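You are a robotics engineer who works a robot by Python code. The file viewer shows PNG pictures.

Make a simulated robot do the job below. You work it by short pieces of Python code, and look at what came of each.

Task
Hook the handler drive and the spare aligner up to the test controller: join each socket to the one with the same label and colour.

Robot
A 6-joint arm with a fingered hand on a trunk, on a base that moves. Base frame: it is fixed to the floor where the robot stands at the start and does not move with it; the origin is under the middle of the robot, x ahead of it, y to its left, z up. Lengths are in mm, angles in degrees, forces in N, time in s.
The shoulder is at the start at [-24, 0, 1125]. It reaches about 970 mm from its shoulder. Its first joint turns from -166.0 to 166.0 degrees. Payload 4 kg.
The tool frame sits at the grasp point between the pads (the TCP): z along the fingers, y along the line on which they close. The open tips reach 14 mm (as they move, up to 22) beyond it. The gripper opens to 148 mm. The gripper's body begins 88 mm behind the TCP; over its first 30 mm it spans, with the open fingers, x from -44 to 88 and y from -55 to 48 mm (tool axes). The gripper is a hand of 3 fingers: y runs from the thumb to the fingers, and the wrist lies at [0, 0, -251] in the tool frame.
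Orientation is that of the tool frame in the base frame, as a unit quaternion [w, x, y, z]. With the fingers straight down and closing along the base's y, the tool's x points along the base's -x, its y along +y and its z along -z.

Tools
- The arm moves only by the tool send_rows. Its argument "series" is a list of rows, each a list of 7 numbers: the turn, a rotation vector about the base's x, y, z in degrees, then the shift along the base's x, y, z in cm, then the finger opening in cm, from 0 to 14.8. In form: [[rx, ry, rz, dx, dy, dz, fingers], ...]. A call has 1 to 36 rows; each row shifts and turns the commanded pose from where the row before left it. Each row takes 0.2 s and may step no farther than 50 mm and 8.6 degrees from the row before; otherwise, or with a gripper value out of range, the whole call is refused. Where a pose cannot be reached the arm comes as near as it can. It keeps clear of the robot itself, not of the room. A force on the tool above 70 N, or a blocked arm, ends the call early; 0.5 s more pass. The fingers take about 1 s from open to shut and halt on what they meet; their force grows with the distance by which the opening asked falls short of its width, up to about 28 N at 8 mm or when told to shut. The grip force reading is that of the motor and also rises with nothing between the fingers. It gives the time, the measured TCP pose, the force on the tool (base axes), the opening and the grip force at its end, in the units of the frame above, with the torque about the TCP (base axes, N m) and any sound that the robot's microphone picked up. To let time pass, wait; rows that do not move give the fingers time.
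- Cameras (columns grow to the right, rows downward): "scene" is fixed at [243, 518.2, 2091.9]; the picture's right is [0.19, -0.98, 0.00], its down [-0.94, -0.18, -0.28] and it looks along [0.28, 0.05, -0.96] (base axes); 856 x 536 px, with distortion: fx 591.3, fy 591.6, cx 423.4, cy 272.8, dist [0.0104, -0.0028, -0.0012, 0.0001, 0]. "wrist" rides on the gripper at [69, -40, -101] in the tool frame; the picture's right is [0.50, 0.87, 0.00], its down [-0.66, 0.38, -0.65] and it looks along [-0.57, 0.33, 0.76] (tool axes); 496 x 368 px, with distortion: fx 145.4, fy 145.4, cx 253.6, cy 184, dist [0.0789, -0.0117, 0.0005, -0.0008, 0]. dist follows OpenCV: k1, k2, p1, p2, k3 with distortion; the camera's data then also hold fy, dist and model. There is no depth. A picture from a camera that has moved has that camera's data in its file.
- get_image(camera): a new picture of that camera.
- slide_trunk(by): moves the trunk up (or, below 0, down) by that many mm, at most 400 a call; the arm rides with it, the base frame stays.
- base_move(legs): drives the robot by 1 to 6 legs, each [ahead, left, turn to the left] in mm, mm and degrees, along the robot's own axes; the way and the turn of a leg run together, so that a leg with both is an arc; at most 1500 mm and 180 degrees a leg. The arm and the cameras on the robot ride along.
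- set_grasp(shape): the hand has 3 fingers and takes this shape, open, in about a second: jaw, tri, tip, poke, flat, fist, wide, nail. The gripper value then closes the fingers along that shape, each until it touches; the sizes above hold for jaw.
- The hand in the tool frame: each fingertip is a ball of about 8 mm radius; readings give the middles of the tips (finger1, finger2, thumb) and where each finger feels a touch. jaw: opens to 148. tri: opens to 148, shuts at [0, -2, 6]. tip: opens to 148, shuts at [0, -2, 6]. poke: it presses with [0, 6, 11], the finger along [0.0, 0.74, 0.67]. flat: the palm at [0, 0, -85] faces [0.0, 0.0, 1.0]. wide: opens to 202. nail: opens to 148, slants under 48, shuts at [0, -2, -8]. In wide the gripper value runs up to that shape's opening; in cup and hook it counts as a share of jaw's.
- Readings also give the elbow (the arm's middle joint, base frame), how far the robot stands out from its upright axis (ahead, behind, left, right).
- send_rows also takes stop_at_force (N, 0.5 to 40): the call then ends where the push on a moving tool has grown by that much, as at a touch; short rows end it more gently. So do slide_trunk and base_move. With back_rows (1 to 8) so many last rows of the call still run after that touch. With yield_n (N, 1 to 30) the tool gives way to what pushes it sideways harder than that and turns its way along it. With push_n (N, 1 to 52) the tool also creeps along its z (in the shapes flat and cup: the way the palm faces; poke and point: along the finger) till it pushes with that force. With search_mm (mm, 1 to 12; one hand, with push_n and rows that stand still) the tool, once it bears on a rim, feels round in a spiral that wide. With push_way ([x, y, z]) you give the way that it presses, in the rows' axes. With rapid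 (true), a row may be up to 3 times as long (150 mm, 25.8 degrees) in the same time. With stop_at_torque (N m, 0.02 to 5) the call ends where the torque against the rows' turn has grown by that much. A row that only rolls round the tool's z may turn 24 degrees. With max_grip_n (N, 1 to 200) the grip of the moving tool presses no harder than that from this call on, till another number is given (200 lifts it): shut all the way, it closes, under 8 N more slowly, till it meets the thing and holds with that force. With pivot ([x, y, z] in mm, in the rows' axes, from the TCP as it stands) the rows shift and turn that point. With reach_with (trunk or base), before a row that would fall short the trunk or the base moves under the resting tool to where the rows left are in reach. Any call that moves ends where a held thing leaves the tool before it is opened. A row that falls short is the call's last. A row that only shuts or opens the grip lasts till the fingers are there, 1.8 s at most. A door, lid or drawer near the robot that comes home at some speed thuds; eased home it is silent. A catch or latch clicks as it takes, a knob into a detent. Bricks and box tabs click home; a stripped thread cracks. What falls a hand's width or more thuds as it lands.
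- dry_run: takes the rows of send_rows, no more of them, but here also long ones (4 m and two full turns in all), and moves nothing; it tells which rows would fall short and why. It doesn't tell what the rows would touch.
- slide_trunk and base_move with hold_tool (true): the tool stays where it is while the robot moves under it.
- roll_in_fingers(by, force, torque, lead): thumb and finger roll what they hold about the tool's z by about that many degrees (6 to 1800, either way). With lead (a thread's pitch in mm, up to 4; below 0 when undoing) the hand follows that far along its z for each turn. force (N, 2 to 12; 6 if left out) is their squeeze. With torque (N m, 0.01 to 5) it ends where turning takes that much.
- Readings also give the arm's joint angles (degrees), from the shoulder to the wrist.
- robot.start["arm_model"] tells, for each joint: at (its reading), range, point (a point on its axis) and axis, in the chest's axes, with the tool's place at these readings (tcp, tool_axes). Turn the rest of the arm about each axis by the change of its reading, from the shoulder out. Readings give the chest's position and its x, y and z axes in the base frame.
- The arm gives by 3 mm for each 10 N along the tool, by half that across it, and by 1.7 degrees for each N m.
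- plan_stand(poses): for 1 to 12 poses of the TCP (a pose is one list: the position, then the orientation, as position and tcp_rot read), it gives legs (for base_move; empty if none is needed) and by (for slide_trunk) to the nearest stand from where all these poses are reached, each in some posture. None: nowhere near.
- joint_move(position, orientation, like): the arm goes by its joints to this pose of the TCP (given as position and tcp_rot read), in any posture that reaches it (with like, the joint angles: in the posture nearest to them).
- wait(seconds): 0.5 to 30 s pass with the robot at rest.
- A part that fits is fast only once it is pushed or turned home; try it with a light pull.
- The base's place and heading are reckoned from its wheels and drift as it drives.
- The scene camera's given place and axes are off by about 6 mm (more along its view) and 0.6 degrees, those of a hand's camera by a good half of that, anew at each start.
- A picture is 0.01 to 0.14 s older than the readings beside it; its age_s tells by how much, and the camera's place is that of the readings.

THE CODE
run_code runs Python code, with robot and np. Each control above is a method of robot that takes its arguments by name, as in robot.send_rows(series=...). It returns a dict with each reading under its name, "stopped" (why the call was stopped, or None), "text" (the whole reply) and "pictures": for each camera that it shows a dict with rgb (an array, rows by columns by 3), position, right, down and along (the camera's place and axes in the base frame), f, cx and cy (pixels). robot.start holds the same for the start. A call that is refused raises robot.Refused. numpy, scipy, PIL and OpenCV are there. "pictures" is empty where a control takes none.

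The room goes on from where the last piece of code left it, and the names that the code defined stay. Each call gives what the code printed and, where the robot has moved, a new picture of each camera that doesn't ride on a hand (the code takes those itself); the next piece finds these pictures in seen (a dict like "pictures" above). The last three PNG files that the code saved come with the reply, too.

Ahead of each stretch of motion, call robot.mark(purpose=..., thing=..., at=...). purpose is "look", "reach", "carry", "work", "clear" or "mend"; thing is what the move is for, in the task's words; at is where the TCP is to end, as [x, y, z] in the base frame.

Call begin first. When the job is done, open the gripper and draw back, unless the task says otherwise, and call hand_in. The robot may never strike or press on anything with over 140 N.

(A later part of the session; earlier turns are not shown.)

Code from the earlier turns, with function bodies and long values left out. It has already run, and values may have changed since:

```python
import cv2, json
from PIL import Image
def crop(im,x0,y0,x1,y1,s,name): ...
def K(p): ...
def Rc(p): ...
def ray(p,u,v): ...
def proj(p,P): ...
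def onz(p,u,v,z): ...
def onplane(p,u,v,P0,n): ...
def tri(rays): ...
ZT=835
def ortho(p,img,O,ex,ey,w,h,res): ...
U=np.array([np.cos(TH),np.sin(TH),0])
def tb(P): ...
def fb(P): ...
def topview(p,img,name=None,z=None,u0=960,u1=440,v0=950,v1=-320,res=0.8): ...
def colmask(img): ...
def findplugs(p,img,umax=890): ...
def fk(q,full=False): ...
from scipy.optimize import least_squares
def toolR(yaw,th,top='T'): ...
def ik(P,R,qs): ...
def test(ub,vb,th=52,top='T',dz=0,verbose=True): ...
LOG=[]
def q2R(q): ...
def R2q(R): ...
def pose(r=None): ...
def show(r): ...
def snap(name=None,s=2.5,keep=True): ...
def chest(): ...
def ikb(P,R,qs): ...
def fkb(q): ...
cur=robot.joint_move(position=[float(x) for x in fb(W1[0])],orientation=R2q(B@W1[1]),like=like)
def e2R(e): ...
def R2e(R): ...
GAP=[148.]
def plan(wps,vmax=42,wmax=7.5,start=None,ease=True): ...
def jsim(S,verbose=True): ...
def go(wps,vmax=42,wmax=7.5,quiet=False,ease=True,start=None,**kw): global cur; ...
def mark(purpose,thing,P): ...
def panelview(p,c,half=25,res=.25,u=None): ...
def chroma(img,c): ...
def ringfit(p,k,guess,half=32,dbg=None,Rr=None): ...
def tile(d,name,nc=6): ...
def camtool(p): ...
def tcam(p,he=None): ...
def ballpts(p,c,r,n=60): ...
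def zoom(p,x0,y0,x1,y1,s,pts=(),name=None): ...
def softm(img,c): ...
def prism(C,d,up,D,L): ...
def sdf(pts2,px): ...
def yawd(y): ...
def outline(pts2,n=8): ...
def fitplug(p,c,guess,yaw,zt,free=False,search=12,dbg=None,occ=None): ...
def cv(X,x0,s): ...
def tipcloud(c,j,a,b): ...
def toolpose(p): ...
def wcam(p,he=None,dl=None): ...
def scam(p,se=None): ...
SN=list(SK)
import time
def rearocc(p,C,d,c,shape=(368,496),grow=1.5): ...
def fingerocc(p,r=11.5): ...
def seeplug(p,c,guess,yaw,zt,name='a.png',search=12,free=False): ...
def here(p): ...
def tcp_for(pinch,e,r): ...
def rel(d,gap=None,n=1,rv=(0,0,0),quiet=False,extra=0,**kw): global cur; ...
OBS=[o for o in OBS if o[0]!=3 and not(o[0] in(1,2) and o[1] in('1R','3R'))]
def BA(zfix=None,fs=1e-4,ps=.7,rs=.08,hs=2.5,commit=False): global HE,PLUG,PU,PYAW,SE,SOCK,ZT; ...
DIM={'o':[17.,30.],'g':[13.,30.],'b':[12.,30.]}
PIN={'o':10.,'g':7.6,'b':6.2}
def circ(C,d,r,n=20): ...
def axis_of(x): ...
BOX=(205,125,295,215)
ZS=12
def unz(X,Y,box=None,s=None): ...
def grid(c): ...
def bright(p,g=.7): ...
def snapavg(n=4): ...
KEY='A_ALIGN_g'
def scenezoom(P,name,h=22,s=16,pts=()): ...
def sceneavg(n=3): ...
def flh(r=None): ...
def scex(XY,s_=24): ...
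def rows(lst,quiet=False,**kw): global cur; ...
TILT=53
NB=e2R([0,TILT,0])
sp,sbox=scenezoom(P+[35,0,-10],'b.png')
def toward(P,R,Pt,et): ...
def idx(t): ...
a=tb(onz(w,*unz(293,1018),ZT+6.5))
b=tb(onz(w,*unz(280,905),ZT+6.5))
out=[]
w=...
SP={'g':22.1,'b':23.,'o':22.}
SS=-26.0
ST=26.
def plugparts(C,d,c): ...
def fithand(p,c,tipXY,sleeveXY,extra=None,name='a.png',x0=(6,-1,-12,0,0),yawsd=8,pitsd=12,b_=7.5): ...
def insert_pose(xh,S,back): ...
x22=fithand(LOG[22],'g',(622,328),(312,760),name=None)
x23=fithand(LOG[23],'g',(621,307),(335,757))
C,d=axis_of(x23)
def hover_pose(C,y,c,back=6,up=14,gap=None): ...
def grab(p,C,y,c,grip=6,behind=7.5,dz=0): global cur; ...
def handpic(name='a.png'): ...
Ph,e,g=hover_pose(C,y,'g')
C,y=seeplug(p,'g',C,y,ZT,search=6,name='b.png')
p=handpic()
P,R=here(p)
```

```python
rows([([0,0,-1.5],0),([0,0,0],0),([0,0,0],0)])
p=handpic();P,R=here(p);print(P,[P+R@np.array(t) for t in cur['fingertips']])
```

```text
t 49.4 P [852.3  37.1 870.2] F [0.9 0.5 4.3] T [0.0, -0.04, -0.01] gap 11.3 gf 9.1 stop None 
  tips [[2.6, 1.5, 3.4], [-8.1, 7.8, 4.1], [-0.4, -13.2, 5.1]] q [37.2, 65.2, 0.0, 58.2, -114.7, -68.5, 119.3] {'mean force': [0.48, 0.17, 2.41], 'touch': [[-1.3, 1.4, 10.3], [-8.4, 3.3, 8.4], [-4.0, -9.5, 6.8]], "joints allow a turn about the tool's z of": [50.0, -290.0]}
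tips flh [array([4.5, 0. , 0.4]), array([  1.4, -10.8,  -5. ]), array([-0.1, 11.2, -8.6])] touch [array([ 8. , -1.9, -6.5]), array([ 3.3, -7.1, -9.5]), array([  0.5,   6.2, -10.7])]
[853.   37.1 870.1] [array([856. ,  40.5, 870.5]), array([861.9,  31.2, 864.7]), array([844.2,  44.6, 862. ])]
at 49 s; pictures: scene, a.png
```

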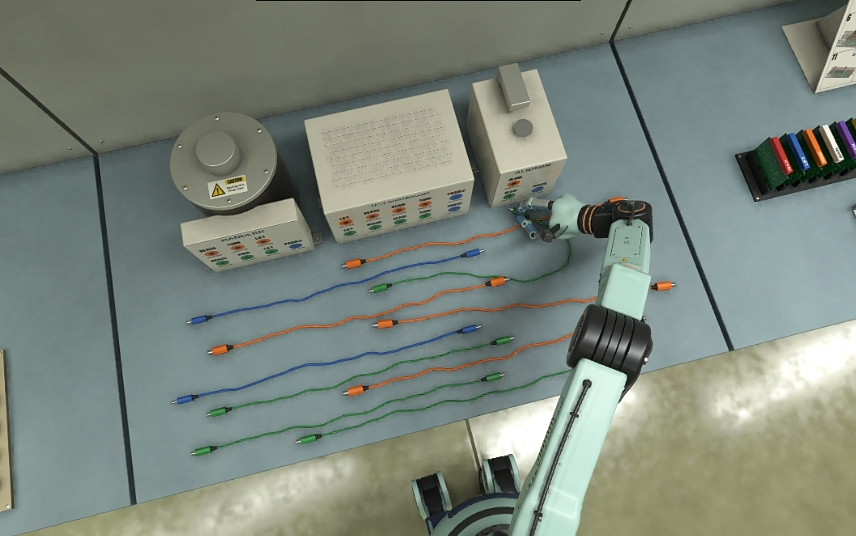

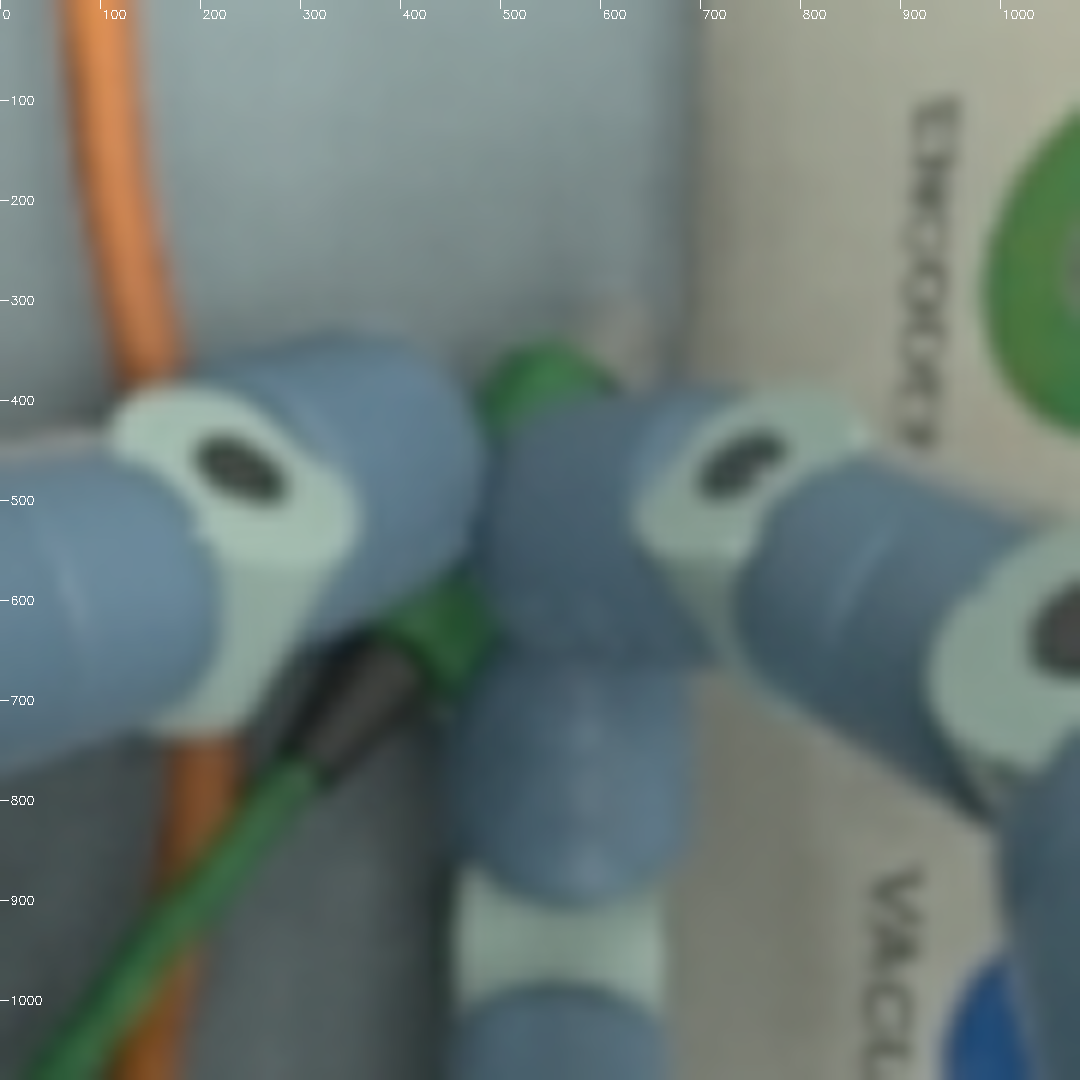

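```python
mark('mend','green lead',P)
rows([([0,0,2.3],27),([0,0,0],27)],max_grip_n=7.5)
rows([([0,0,-1.2],23),([0,0,-1.2],12),([0,0,0],12),([0,0,0],12)])
p=handpic();P,R=here(p);print(P,[P+R@np.array(t) for t in cur['fingertips']])
```

```text
t 50.3 P [852.3  37.  870.7] F [ 1.  -0.9  0.2] T [0.0, -0.02, 0.01] gap 27.9 gf 0.1 stop None 
  tips [[15.0, 7.6, 4.6], [-18.3, 12.4, 5.7], [-0.7, -20.6, 4.6]] q [37.2, 65.0, 0.0, 58.3, -114.8, -68.5, 119.5] {"joints allow a turn about the tool's z of": [50.0, -290.0]}
tips flh [array([13.8,  0.9, 10.6]), array([ -1.3, -19.9, -11.1]), array([ -2.9,  17.5, -11.5])] touch []
t 51.6 P [851.6  38.  869.8] F [ 1.1 -0.8 -0.4] T [0.0, -0.01, -0.01] gap 19.4 gf 3.8 stop None 
  tips [[8.3, 5.4, 2.6], [-11.8, 8.5, 4.6], [0.6, -15.9, 4.9]] q [37.2, 65.2, 0.0, 58.3, -114.8, -68.4, 119.3] {'mean force': [0.25, -0.09, 0.58], 'touch': [None, [-10.3, 2.5, 4.9], [-4.4, -10.9, 4.2]], "joints allow a turn about the tool's z of": [50.0, -290.0]}
tips flh [array([ 8. , -0.5,  6.3]), array([  0.1, -13.3,  -7.5]), array([-0.6, 14.1, -8.9])] touch [None, array([-0.7, -7.3, -9.1]), array([-2.2,  7.2, -9.9])]
[851.8  38.3 868.9] [array([857.7,  43.8, 875.2]), array([861.6,  29.9, 860.8]), array([840.5,  47.3, 860.7])]
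at 52 s; pictures: scene, a.png
```

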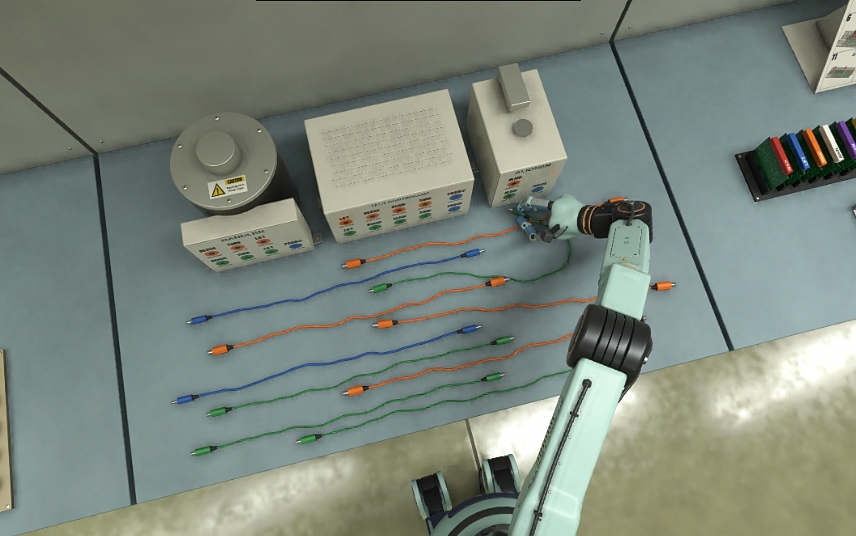

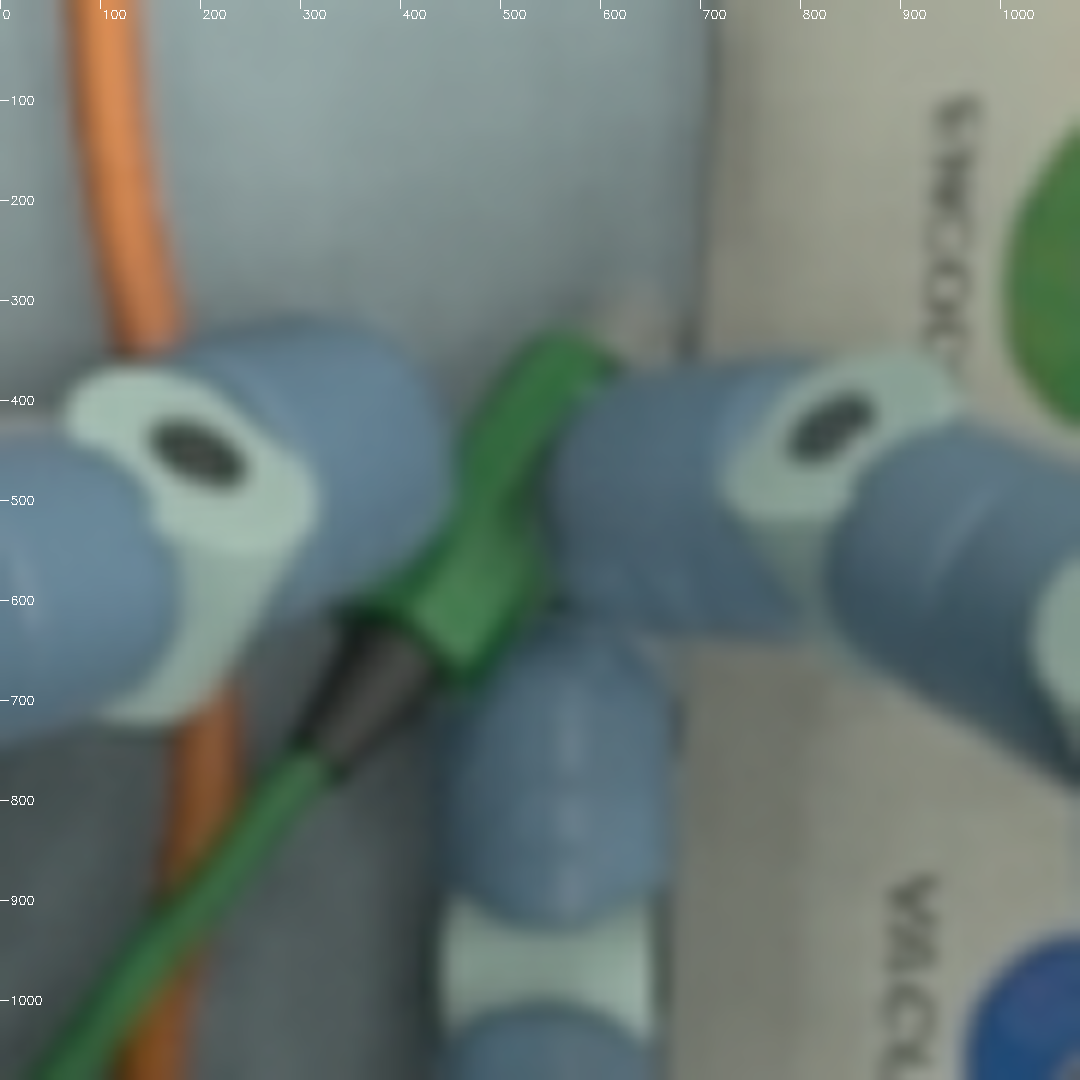

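```python
xh=fithand(p,'g',(631,331),(322,765),name=None)
S=np.array([884.3,62.6,897.8])
Pi,ei=insert_pose(xh,S,5);print(Pi,ei)
mark('carry','green lead',Pi)
go([([844,37,885],(44,54,2),12),([838,54,903],(18,56,1),12),(Pi,ei,12)],25,7,start=here(p));flh()
def atsocket(KEY):
    global p,P,R,sp,sbox,S
    p=handpic();P,R=here(p);sp,sbox=scenezoom(P+[35,0,-10],'b.png',h=18,s=16)
    f=ringfit(wcam(p),KEY,SOCK[KEY],half=24,Rr=13.25)
    S=f[0] if f else SOCK[KEY]+[0,0,.4];print('P',P,'S',S,f and (round(f[2],2),round(f[3],2)))
atsocket(KEY)
```

```text
centre [  7.5   0.4 -10.6] yaw,pitch [ 1. -2.] sd [0.6 0.6 1.1 0.9 1.4] tip [ 33.5   0.9 -11.5] | pair dist 27.4 axis below pair 2.1 pinch from rear 7.2 res [ 0.   0.  -0.  -0.  -0.  -0.1  0.1 -0.2]
[845.4  62.3 908.1] [-1. 55.  0.]
t 53.8 P [845.3  63.5 909.6] F [-0.3  0.  -0.7] T [0.0, -0.02, 0.01] gap 16.2 gf 3.6 stop None 
  tips [[8.1, 4.7, 3.5], [-11.8, 7.2, 5.1], [0.7, -14.4, 5.5]] q [26.3, 41.2, 0.0, 106.1, -41.9, -34.7, 84.1] {'touch': [None, [-10.3, 2.6, 5.0], [-4.0, -10.3, 6.3]], "joints allow a turn about the tool's z of": [90.0, -250.0]}
tips flh [array([ 8.4, -0. ,  5.4]), array([  0.1, -12.1,  -8.4]), array([ 0.4, 12.8, -8.6])] touch [None, array([-0.6, -7.4, -9.1]), array([ -0.2,   6.9, -10.7])]
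P [845.3  62.4 909.1] S [884.3  62.6 898.1] (np.float64(0.09), 0.64)
at 54 s; pictures: scene, a.png, b.png
```

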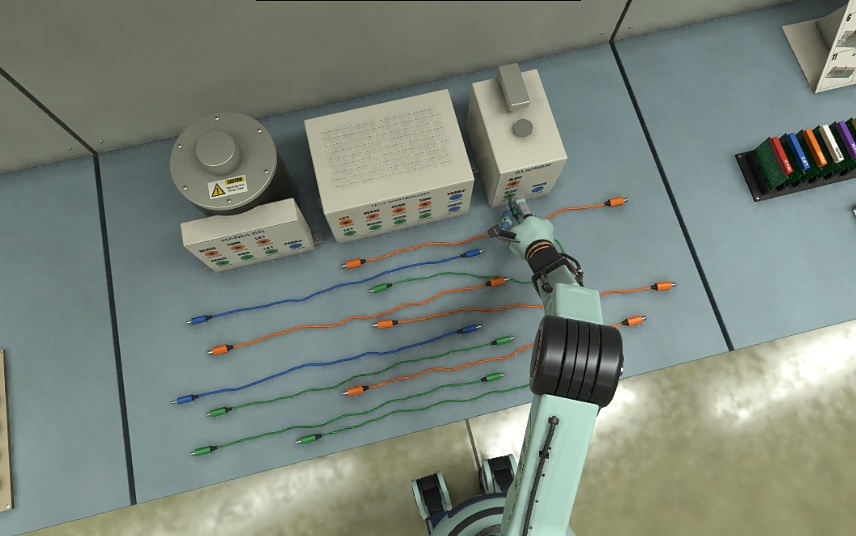

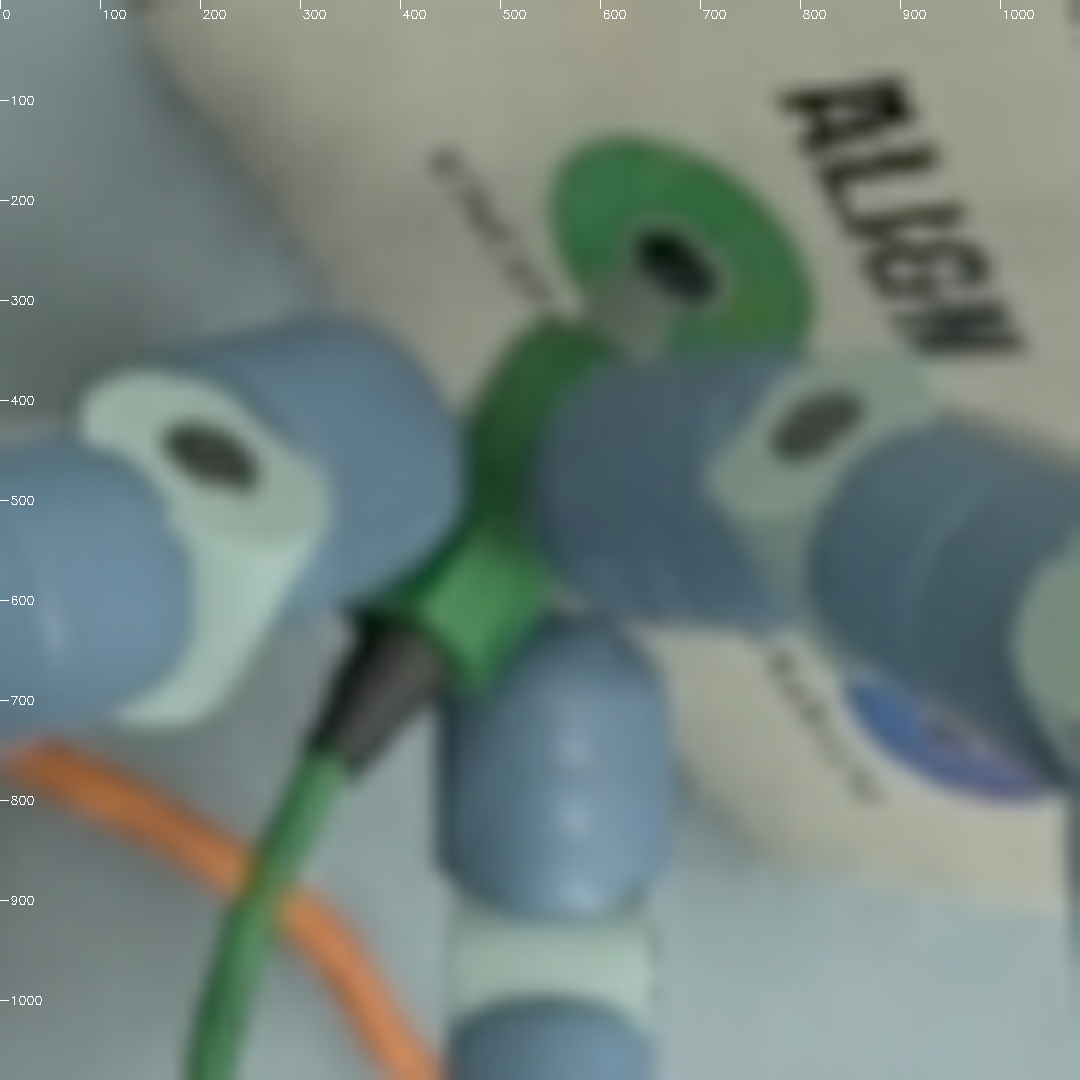

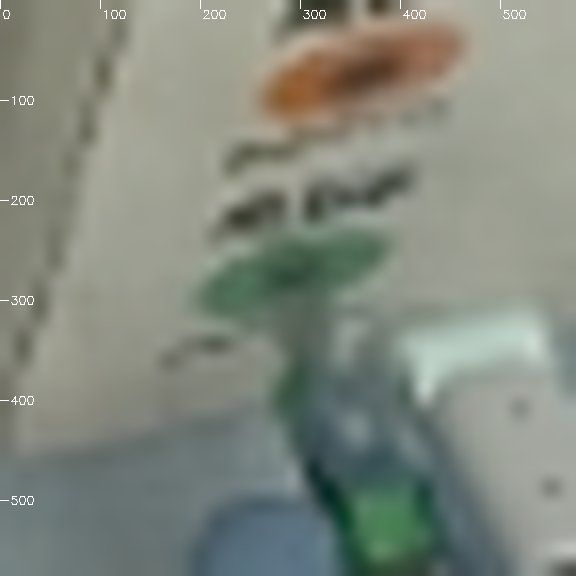

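```python
xh=fithand(p,'g',(627,318),(338,765),extra=scex((305,328),22),name='c.png')
C,d=axis_of(xh);tip=P+R@(C+ST*d);print(tip,S,np.round(R@d,3).tolist())
```

```text
centre [  8.1   0.7 -10.4] yaw,pitch [ 2.8 -3.2] sd [0.5 0.5 0.9 0.9 1.3] tip [ 34.    1.9 -11.8] | pair dist 25.0 axis below pair 1.4 pinch from rear 7.1 res [ 0.1  0.2 -0.  -0.1 -0.1 -0.7  0.4 -0.3 -0.5  0.1]
[879.6  63.9 898.4] [884.3  62.6 898.1] [0.999, 0.038, -0.025]
at 54 s; pictures: c.png
```

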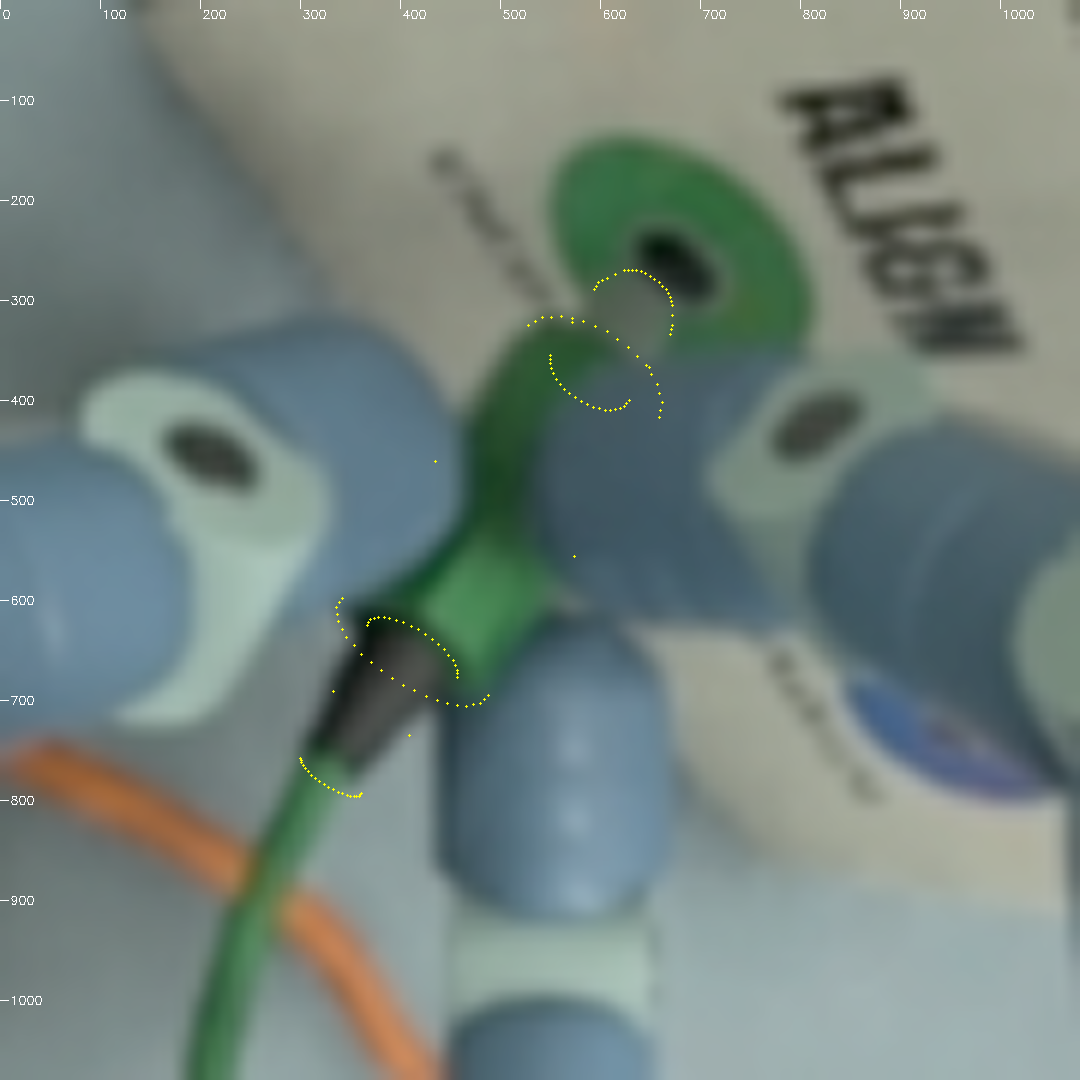

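```python
mark('work','green lead',P+[16,-1.3,-.3])
rows([([3,-1.3,-.3],12),([3,0,0],12),([2.5,0,0],12)])
p=handpic();P,R=here(p);print(P)
```

```text
t 55.1 P [853.5  60.6 906.5] F [-0.5 -0.1  0.9] T [-0.0, -0.01, 0.02] gap 13.6 gf 5.2 stop stopped in row 3: the held thing left the tool; the commanded pose is now the measured one 
  tips [[7.2, 3.6, 3.3], [-8.2, 4.8, 4.2], [-0.3, -10.8, 4.5]] q [26.1, 42.0, 0.0, 104.4, -42.5, -34.0, 85.0] {"joints allow a turn about the tool's z of": [80.0, -250.0], 'stopped in row 3': 'the held thing left the tool; the commanded pose is now the measured one'}
tips flh [array([7.5, 0.5, 4.4]), array([ 0.5, -8.3, -6.3]), array([ 0.2,  9.2, -7.2])] touch []
[853.7  59.8 906.6]
at 55 s; pictures: scene, a.png
```

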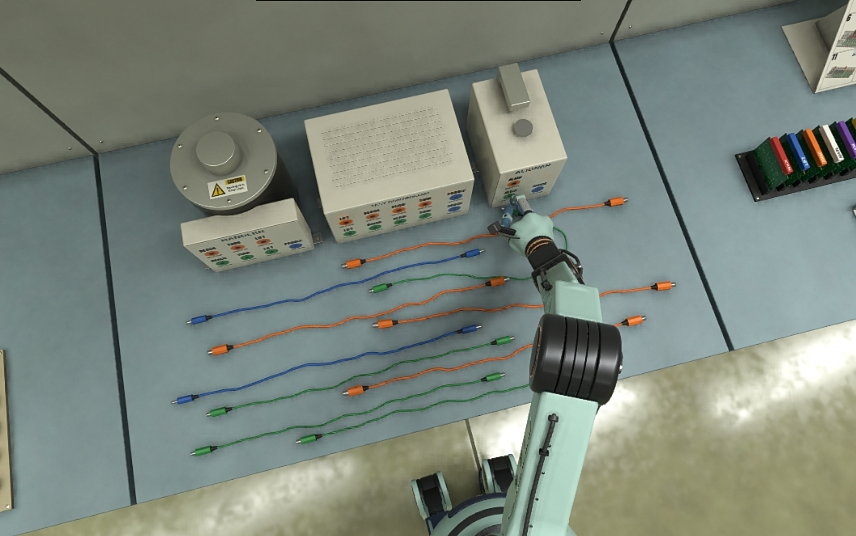

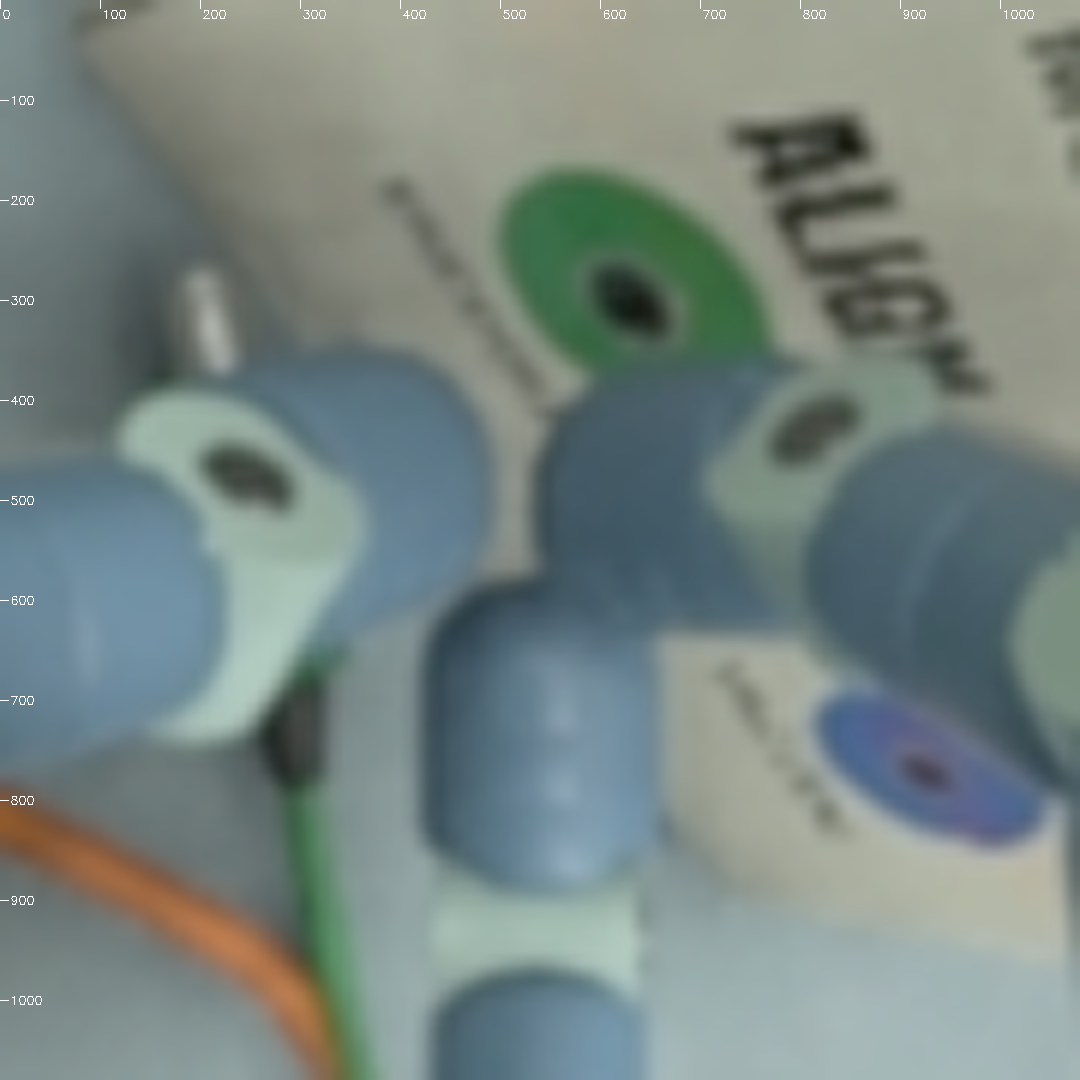

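```python
def truepos(p,keys,dbg=None):
    """hand position from the rings seen (bench axes), with the read orientation"""
    w=wcam(p);rs=[];ws=[]
    for k in keys:
        uv=proj(w,fb(SOCK[k]))[0]
        if not(5<uv[0]<490 and 5<uv[1]<360): continue
        f=ringfit(w,k,SOCK[k],half=24,Rr=13.25,dbg=dbg)
        if f and f[2]<.3 and f[3]>.3: rs.append((k,f[4],f[3]))
    def g(x):
        w2=wcam(p,dl=np.r_[fb(x),0,0,0]);return np.concatenate([(proj(w2,fb(SOCK[k]))[0]-uv)/.15*q for k,uv,q in rs]+[x/1.5])
    s=least_squares(g,np.zeros(3));return here(p)[0]+s.x,s.x,[r[0] for r in rs],s.fun[:-3]
for t in (21.0,30.4,31.7,33.0,41.9,43.9,53.8,55.1):
    l=LOG[idx(t)];print(t,*truepos(l,['A_ALIGN_o','A_ALIGN_g','A_X_b']),R2e(here(l)[1]))
w=wcam(p);a=tb(onz(w,*unz(297,785),ZT+6.5));b=tb(onz(w,*unz(205,300),ZT+6.5));print(a,b,np.degrees(np.arctan2(*(b-a)[[1,0]])))
```

```text
21.0 [802.4  26.  923.9] [-1.   0.4  0.3] ['A_ALIGN_o', 'A_ALIGN_g', 'A_X_b'] [-0.2 -0.5  0.3  0.8 -0.1 -0.1] [-14.3  63.   -0.2]
30.4 [814.4  56.3 914.9] [-1.3  0.3 -0.7] ['A_ALIGN_o', 'A_ALIGN_g'] [-0.1 -0.5  0.   0.8] [-6.3 59.6  0. ]
31.7 [841.6  64.5 910.8] [-0.4 -0.9 -0.3] ['A_ALIGN_o', 'A_ALIGN_g'] [-0.1 -0.3  0.2  0.6] [-5.1 63.8 -0.2]
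33.0 [850.2  64.3 913.8] [-1.6  0.4  0.1] ['A_ALIGN_o', 'A_ALIGN_g'] [ 0.2  0.  -0.5  0.1] [-5.  63.7 -0.2]
41.9 [841.4  62.5 908.9] [-1.3  0.6  0.5] ['A_ALIGN_o', 'A_ALIGN_g', 'A_X_b'] [ 0.  -0.2 -0.   0.  -0.1  0.8] [ 1.2 57.7  0.1]
43.9 [855.7  62.6 908. ] [ 0.2 -0.3  0.1] ['A_ALIGN_o', 'A_ALIGN_g', 'A_X_b'] [-0.  -0.1  0.1  0.6 -0.1 -0.2] [-1.5 60.2 -0.1]
53.8 [844.9  62.2 908.8] [-0.3 -0.1 -0.4] ['A_ALIGN_o', 'A_ALIGN_g'] [-0.  -0.  -0.   0.1] [-0.6 54.8 -0.1]
55.1 [852.7  59.9 907.5] [-0.9  0.1  0.9] ['A_ALIGN_o', 'A_ALIGN_g'] [ 0.1  0.  -0.3  0. ] [-0.5 54.8 -0. ]
[848.5  35.4 855.7] [875.7  75.3 855.7] 55.789518062691876
at 55 s; pictures: none, as the robot has not moved
```

```python
for t,a,b in[(48.3,(615,335),(305,770)),(49.4,(615,338),(308,770)),(51.6,(631,331),(322,765)),(39.8,(622,328),(312,760))]:
    l=LOG[idx(t)];x=fithand(l,'g',a,b,name=None);C,d=axis_of(x)
    Pt=truepos(l,['A_ALIGN_o','A_ALIGN_g','A_X_b']);P,R=here(l);print('   ',t,'hand',P,Pt[0],Pt[2],'plug',Pt[0]+R@C,'tips',[(Pt[0]+R@np.array(v))[2].round(1) for v in l['state']['fingertips']])
out=[]
for t in (48.3,51.6,53.8,39.8,41.9,49.4):
    l=LOG[idx(t)];z=zoom(bright(l,.6),222,142,270,196,11);cv2.putText(z,str(t),(5,20),0,.7,(255,255,0));
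    for k in range(0,z.shape[1],55): z[::5,k]=255
    for k in range(0,z.shape[0],55): z[k,::5]=255
    out.append(z)
tile(out,'a.png',3)
```

```text
centre [  7.2   0.  -12.8] yaw,pitch [ 1.8 -1. ] sd [0.6 0.5 1.  1.  1.4] tip [ 33.2   0.9 -13.3] | pair dist 28.9 axis below pair 2.6 pinch from rear 7.9 res [ 0.   0.   0.  -0.   0.   0.3  0.2 -0.1]
    48.3 hand [852.3  37.7 870.5] [850.6  36.3 870.4] ['A_ALIGN_o', 'A_ALIGN_g', 'A_X_b'] plug [854.9  42.2 857.6] tips [np.float64(874.8), np.float64(859.6), np.float64(860.9)]
centre [  7.9  -0.8 -14. ] yaw,pitch [ 2.  -0.7] sd [0.8 0.8 1.4 1.1 1.7] tip [ 33.8   0.1 -14.3] | pair dist 22.4 axis below pair 7.1 pinch from rear 7.7 res [-0.  -0.  -0.  -0.  -0.1 -0.3  0.3 -0.1]
    49.4 hand [853.   37.1 870.1] [850.4  35.5 870.4] ['A_ALIGN_o', 'A_ALIGN_g'] plug [855.8  41.4 856.5] tips [np.float64(870.8), np.float64(865.0), np.float64(862.3)]
centre [  7.5   0.4 -10.6] yaw,pitch [ 1. -2.] sd [0.6 0.6 1.1 0.9 1.4] tip [ 33.5   0.9 -11.5] | pair dist 27.4 axis below pair 2.1 pinch from rear 7.2 res [ 0.   0.  -0.  -0.  -0.  -0.1  0.1 -0.2]
    51.6 hand [851.8  38.3 868.9] [850.   35.7 868.9] ['A_ALIGN_o', 'A_ALIGN_g', 'A_X_b'] plug [854.3  41.9 858.3] tips [np.float64(875.2), np.float64(860.8), np.float64(860.7)]
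centre [  7.8   0.5 -11.9] yaw,pitch [ 1.3 -1.5] sd [0.6 0.6 1.1 0.9 1.4] tip [ 33.7   1.1 -12.6] | pair dist 28.5 axis below pair 2.4 pinch from rear 5.9 res [ 0.   0.   0.  -0.   0.   0.2  0.2 -0.1]
    39.8 hand [856.2  42.5 869.7] [854.6  41.2 868.8] ['A_ALIGN_o', 'A_ALIGN_g', 'A_X_b'] plug [859.1  47.6 856.9] tips [np.float64(879.3), np.float64(859.8), np.float64(859.3)]
at 55 s; pictures: a.png
```

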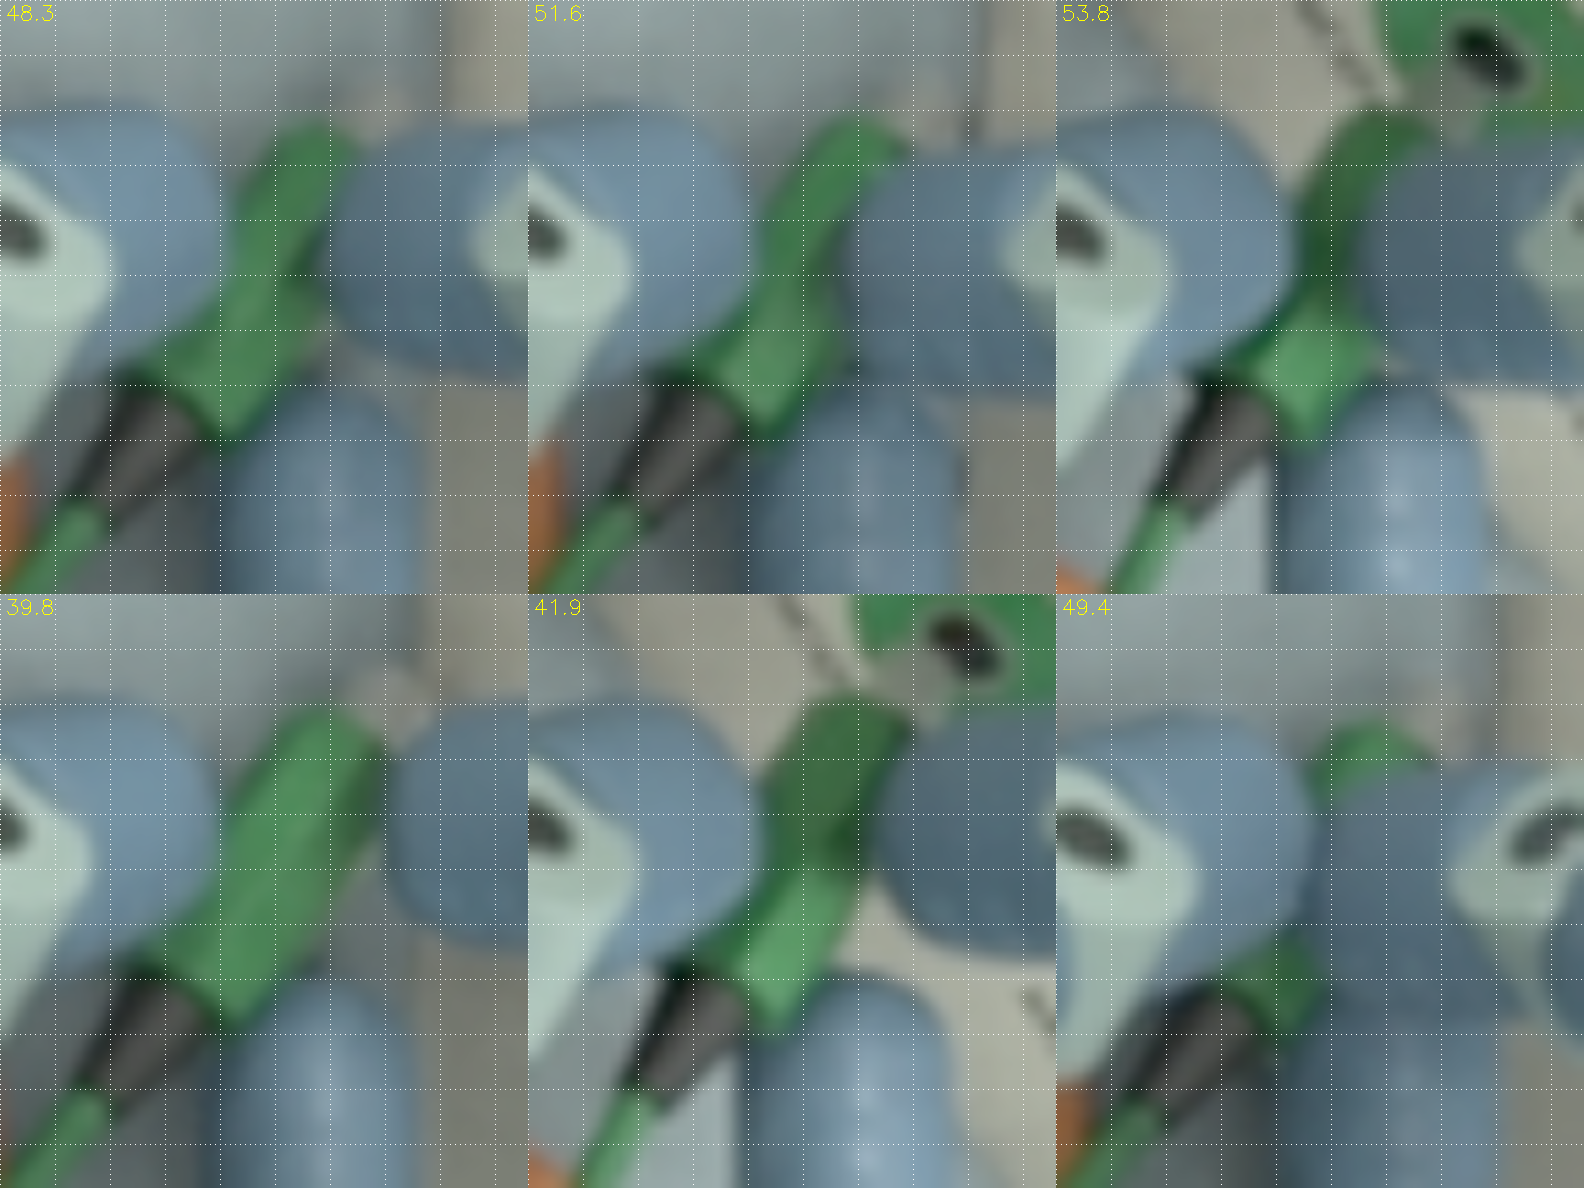

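```python
ZT=849.7
C=np.array([863.1,56.9,ZT+6.5]);y=55.8
Ph,e,g=hover_pose(C,46,'g',back=9,gap=25);Ph[:2]+=[1.2,-1.2];GAP[0]=12
mark('mend','green lead',Ph)
go([([842,52,903],(20,56,1),22),(Ph,e,g)],30,7.5,start=here(p))
p=snapavg();C,y=seeplug(p,'g',C,y,ZT,search=6,name='b.png')
crop(p['rgb'],150,90,350,250,5,'w.png')
```

```text
t 57.2 P [853.2  45.5 884.6] F [-0.5 -0.2 -0.2] T [-0.02, -0.01, -0.01] gap 25.3 gf 0.1 stop None 
  tips [[17.1, 10.4, 5.1], [-17.7, 10.0, 6.0], [-0.5, -19.8, 6.3]] q [36.6, 60.9, 0.0, 64.5, -112.7, -65.1, 119.0] {"joints allow a turn about the tool's z of": [50.0, -290.0]}
plug [864.7  58.1 856.2] 55.8 [] 0.05
at 57 s; pictures: scene, b.png, w.png
```

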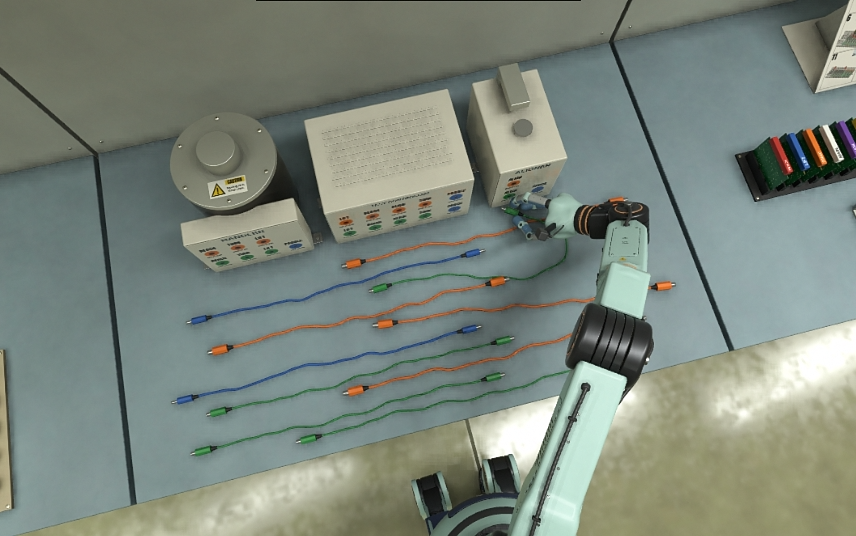

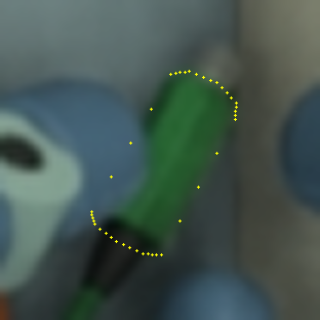

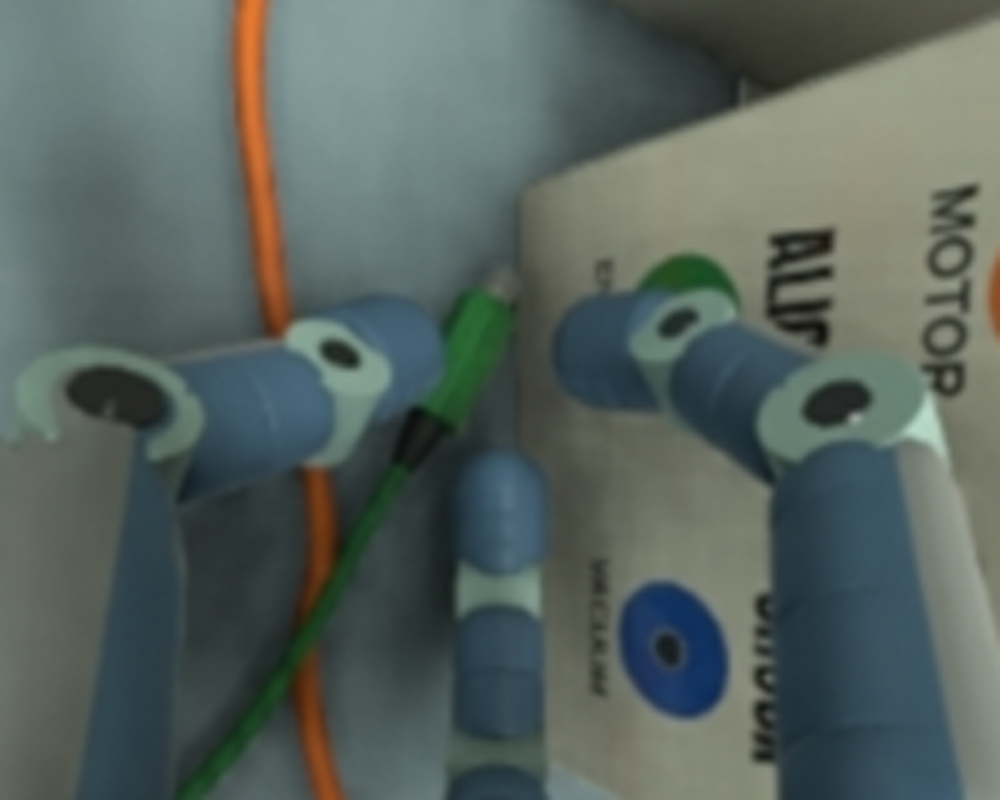

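```python
done={o[0] for o in OBS if o[0]!='S'}
def addrings(idxs,keys=None,minshare=.45):
    n=0
    for i in idxs:
        w=wcam(LOG[i])
        for k in keys or SN:
            if any(o[0]==i and o[1]==k for o in OBS): continue
            q=(fb(SOCK[k])-w['position']);dist=np.linalg.norm(q)
            if q@w['along']/dist<.45 or dist>330 or (q@U)/dist<.3: continue
            uv=proj(w,fb(SOCK[k]))[0]
            if not(8<uv[0]<488 and 8<uv[1]<360): continue
            f=ringfit(w,k,SOCK[k],half=22,Rr=None)
            if f and f[2]<.2 and f[3]>minshare and abs(f[1]-13.2)<.45: OBS.append((i,k,f[4],1/.2*f[3]));n+=1
    return n
print(addrings([12,13,14,15,17,18,19,20,21,22,23,24]+list(range(25,len(LOG)))))
t0=time.time();s=BA(zfix=849.7,commit=True,ps=.55,rs=.1);print(time.time()-t0)
print({k:SOCK[k].round(1).tolist() for k in SN if k[0]=='A'})
```

```text
47
cost 46.1 HE [0.25, 3.28, -5.3, 0.08, 0.33, -0.13] SE [-1.96, -6.48, -10.34, -0.05, 0.58, 0.13] tip,f% [9.1 0. ] ZT,PU,yaw [849.69, 883.0, 0.16] lo,hi 963.1 898.5 
    [[-0.0, -0.2, -0.1, -0.0, -0.0, -0.1], [0.3, 0.3, 0.1, -0.0, -0.0, -0.0], [-0.2, 0.7, -0.1, 0.0, 0.0, 0.0], [-0.0, -0.3, 0.1, -0.0, 0.0, 0.0], [0.3, 0.3, 0.1, -0.0, 0.0, -0.0], [0.0, 0.3, 0.1, 0.0, -0.0, 0.0], [-0.2, -0.1, -0.3, -0.0, -0.0, 0.0], [0.0, 0.3, 0.2, 0.0, -0.0, 0.0], [0.1, 0.3, 0.2, 0.0, -0.0, 0.0], [-0.3, 0.0, -0.9, -0.0, 0.0, 0.0], [0.2, -0.5, -0.1, 0.0, -0.0, -0.0], [-0.3, -0.1, 0.0, -0.0, 0.0, -0.0], [-0.1, 0.1, 0.7, 0.0, -0.0, -0.0], [0.4, -0.0, 0.2, 0.0, 0.0, -0.0], [-0.2, 0.0, -0.9, 0.0, 0.0, -0.0], [-0.0, 0.4, 0.2, -0.0, 0.0, 0.0], [0.5, 0.3, 0.3, -0.0, -0.0, 0.0], [0.3, -0.1, 0.6, 0.0, -0.0, -0.0], [-0.3, -0.0, -0.2, -0.0, -0.0, 0.0], [-0.7, -0.2, 0.2, -0.0, -0.0, 0.0], [0.2, -0.9, -0.2, 0.0, 0.0, -0.0], [0.1, 0.2, -0.3, -0.0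, -0.0, 0.0], [0.1, 0.0, 0.6, -0.0, 0.0, -0.0], [-0.1, -0.5, -0.4, -0.0, -0.0, -0.0]]
17.364681482315063
{'A_ALIGN_o': [883.8, 63.2, 963.1], 'A_ALIGN_g': [883.8, 63.3, 898.5], 'A_X_b': [884.0, -0.1, 898.6]}
at 57 s; pictures: none, as the robot has not moved
```

```python
AK=['A_ALIGN_o','A_ALIGN_g','A_X_b']
for t,a,b in[(48.3,(615,335),(305,770)),(49.4,(615,338),(308,770)),(53.8,(627,318),(338,765)),(41.9,(621,307),(335,757))]:
    l=LOG[idx(t)];x=fithand(l,'g',a,b,name=None);C_,d=axis_of(x)
    Pt=truepos(l,AK);R=here(l)[1];print('   ',t,Pt[1],'plug',Pt[0]+R@C_,'tip',Pt[0]+R@(C_+ST*d))
C,y=seeplug(p,'g',C,y,ZT,search=0,name=None);print(truepos(p,AK))
def grab(p,C,y,c,grip=9,ask=None,behind=7.5,dz=0,hy=None):
    global cur
    gap=GAP[0];e=(y if hy is None else hy,TILT,2.5);pin=np.array([C[0],C[1],ZT+8.6+dz])-yawd(y)*behind
    rc=(DIM[c][0]/2+8)/.866;ask=DIM[c][0]+1 if ask is None else ask
    Pg=tcp_for(pin,e,gap/2+7.3);Pc=tcp_for(pin,e,rc);Pg[:2]=Pc[:2]
    rw,S_=plan([(Pg+[0,0,5],e,gap),(Pg,e,gap,.6)],9,3,start=here(p),ease=False)
    h=(Pc[2]-Pg[2]-.5)/10
    rw+=[[0,0,0,0,0,float(h),gap/10],[0,0,0,0,0,0,ask/10],[0,0,0,0,0,0,ask/10],[0,0,0,0,0,0,ask/10]]
    cur=robot.send_rows(series=rw,max_grip_n=grip);GAP[0]=ask;show(cur);flh()
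grab(p,C,y,'g',behind=8.5,hy=47)
p=handpic();P,R=here(p);print(P,truepos(p,AK)[0],[P+R@np.array(t) for t in cur['fingertips']])
```

```text
centre [  6.9   0.1 -13.1] yaw,pitch [ 2.4 -0. ] sd [0.6 0.5 1.  1.  1.5] tip [ 32.8   1.2 -13.1] | pair dist 28.9 axis below pair 2.9 pinch from rear 8.3 res [ 0.   0.   0.  -0.   0.1  0.4  0.3 -0. ]
    48.3 [-0.3  0.1 -0.2] plug [856.   43.4 857.2] tip [872.2  63.8 857.3]
centre [  7.5  -0.8 -14.2] yaw,pitch [2.7 0.3] sd [0.8 0.8 1.4 1.2 1.7] tip [ 33.5   0.5 -14.1] | pair dist 22.4 axis below pair 7.5 pinch from rear 8.2 res [-0.   0.  -0.  -0.  -0.1 -0.2  0.3  0. ]
    49.4 [-1.1  0.   0.2] plug [857.   42.7 856.1] tip [873.2  63.1 856.3]
centre [  7.7   0.8 -10.6] yaw,pitch [ 3.5 -2.3] sd [0.6 0.5 1.  1.  1.3] tip [ 33.6   2.4 -11.6] | pair dist 25.0 axis below pair 1.8 pinch from rear 7.5 res [ 0.   0.  -0.  -0.  -0.  -0.7  0.4 -0.2]
    53.8 [ 0.5 -0.1 -0.5] plug [853.8  63.  898.3] tip [879.8  64.3 898.1]
centre [  8.2   1.3 -11.1] yaw,pitch [ 4.3 -2.1] sd [0.6 0.6 1.  1.  1.4] tip [ 34.1   3.2 -12.1] | pair dist 27.2 axis below pair 2.0 pinch from rear 6.3 res [ 0.   0.  -0.  -0.   0.  -0.1  0.5 -0.2]
    41.9 [-0.3  0.6  0.4] plug [851.4  64.1 898.4] tip [877.2  66.6 899.6]
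plug [864.4  58.  856.2] 55.9 [] 0.05
(array([852.2,  45.1, 884.1]), array([-0.3, -0.4, -0.4]), ['A_ALIGN_o', 'A_X_b'], array([-0.2, -0.3,  0.4,  0.5]))
t 59.1 P [860.5  50.1 869.1] F [0.8 0.2 0.3] T [0.03, -0.01, -0.01] gap 15.6 gf 4.4 stop None 
  tips [[8.5, 5.2, 4.2], [-12.2, 9.6, 5.1], [0.3, -14.1, 5.3]] q [35.9, 64.0, 0.0, 61.1, -112.3, -65.6, 118.8] {'mean force': [0.34, -0.01, 0.33], 'touch': [None, [-10.0, 2.7, 5.0], [-2.0, -9.2, 5.6]], "joints allow a turn about the tool's z of": [50.0, -290.0]}
tips flh [array([ 9.3, -0.3,  5.4]), array([  0.6, -14.4,  -7.7]), array([ 0.1, 12.4, -8.6])] touch [None, array([-0.4, -7.3, -8.8]), array([ 0.7,  7. , -8.4])]
[860.5  49.7 869.1] [860.6  49.4 868.7] [array([867.2,  56.2, 874.5]), array([871.2,  40.6, 860.8]), array([851.3,  58.5, 861. ])]
at 59 s; pictures: scene, a.png
```

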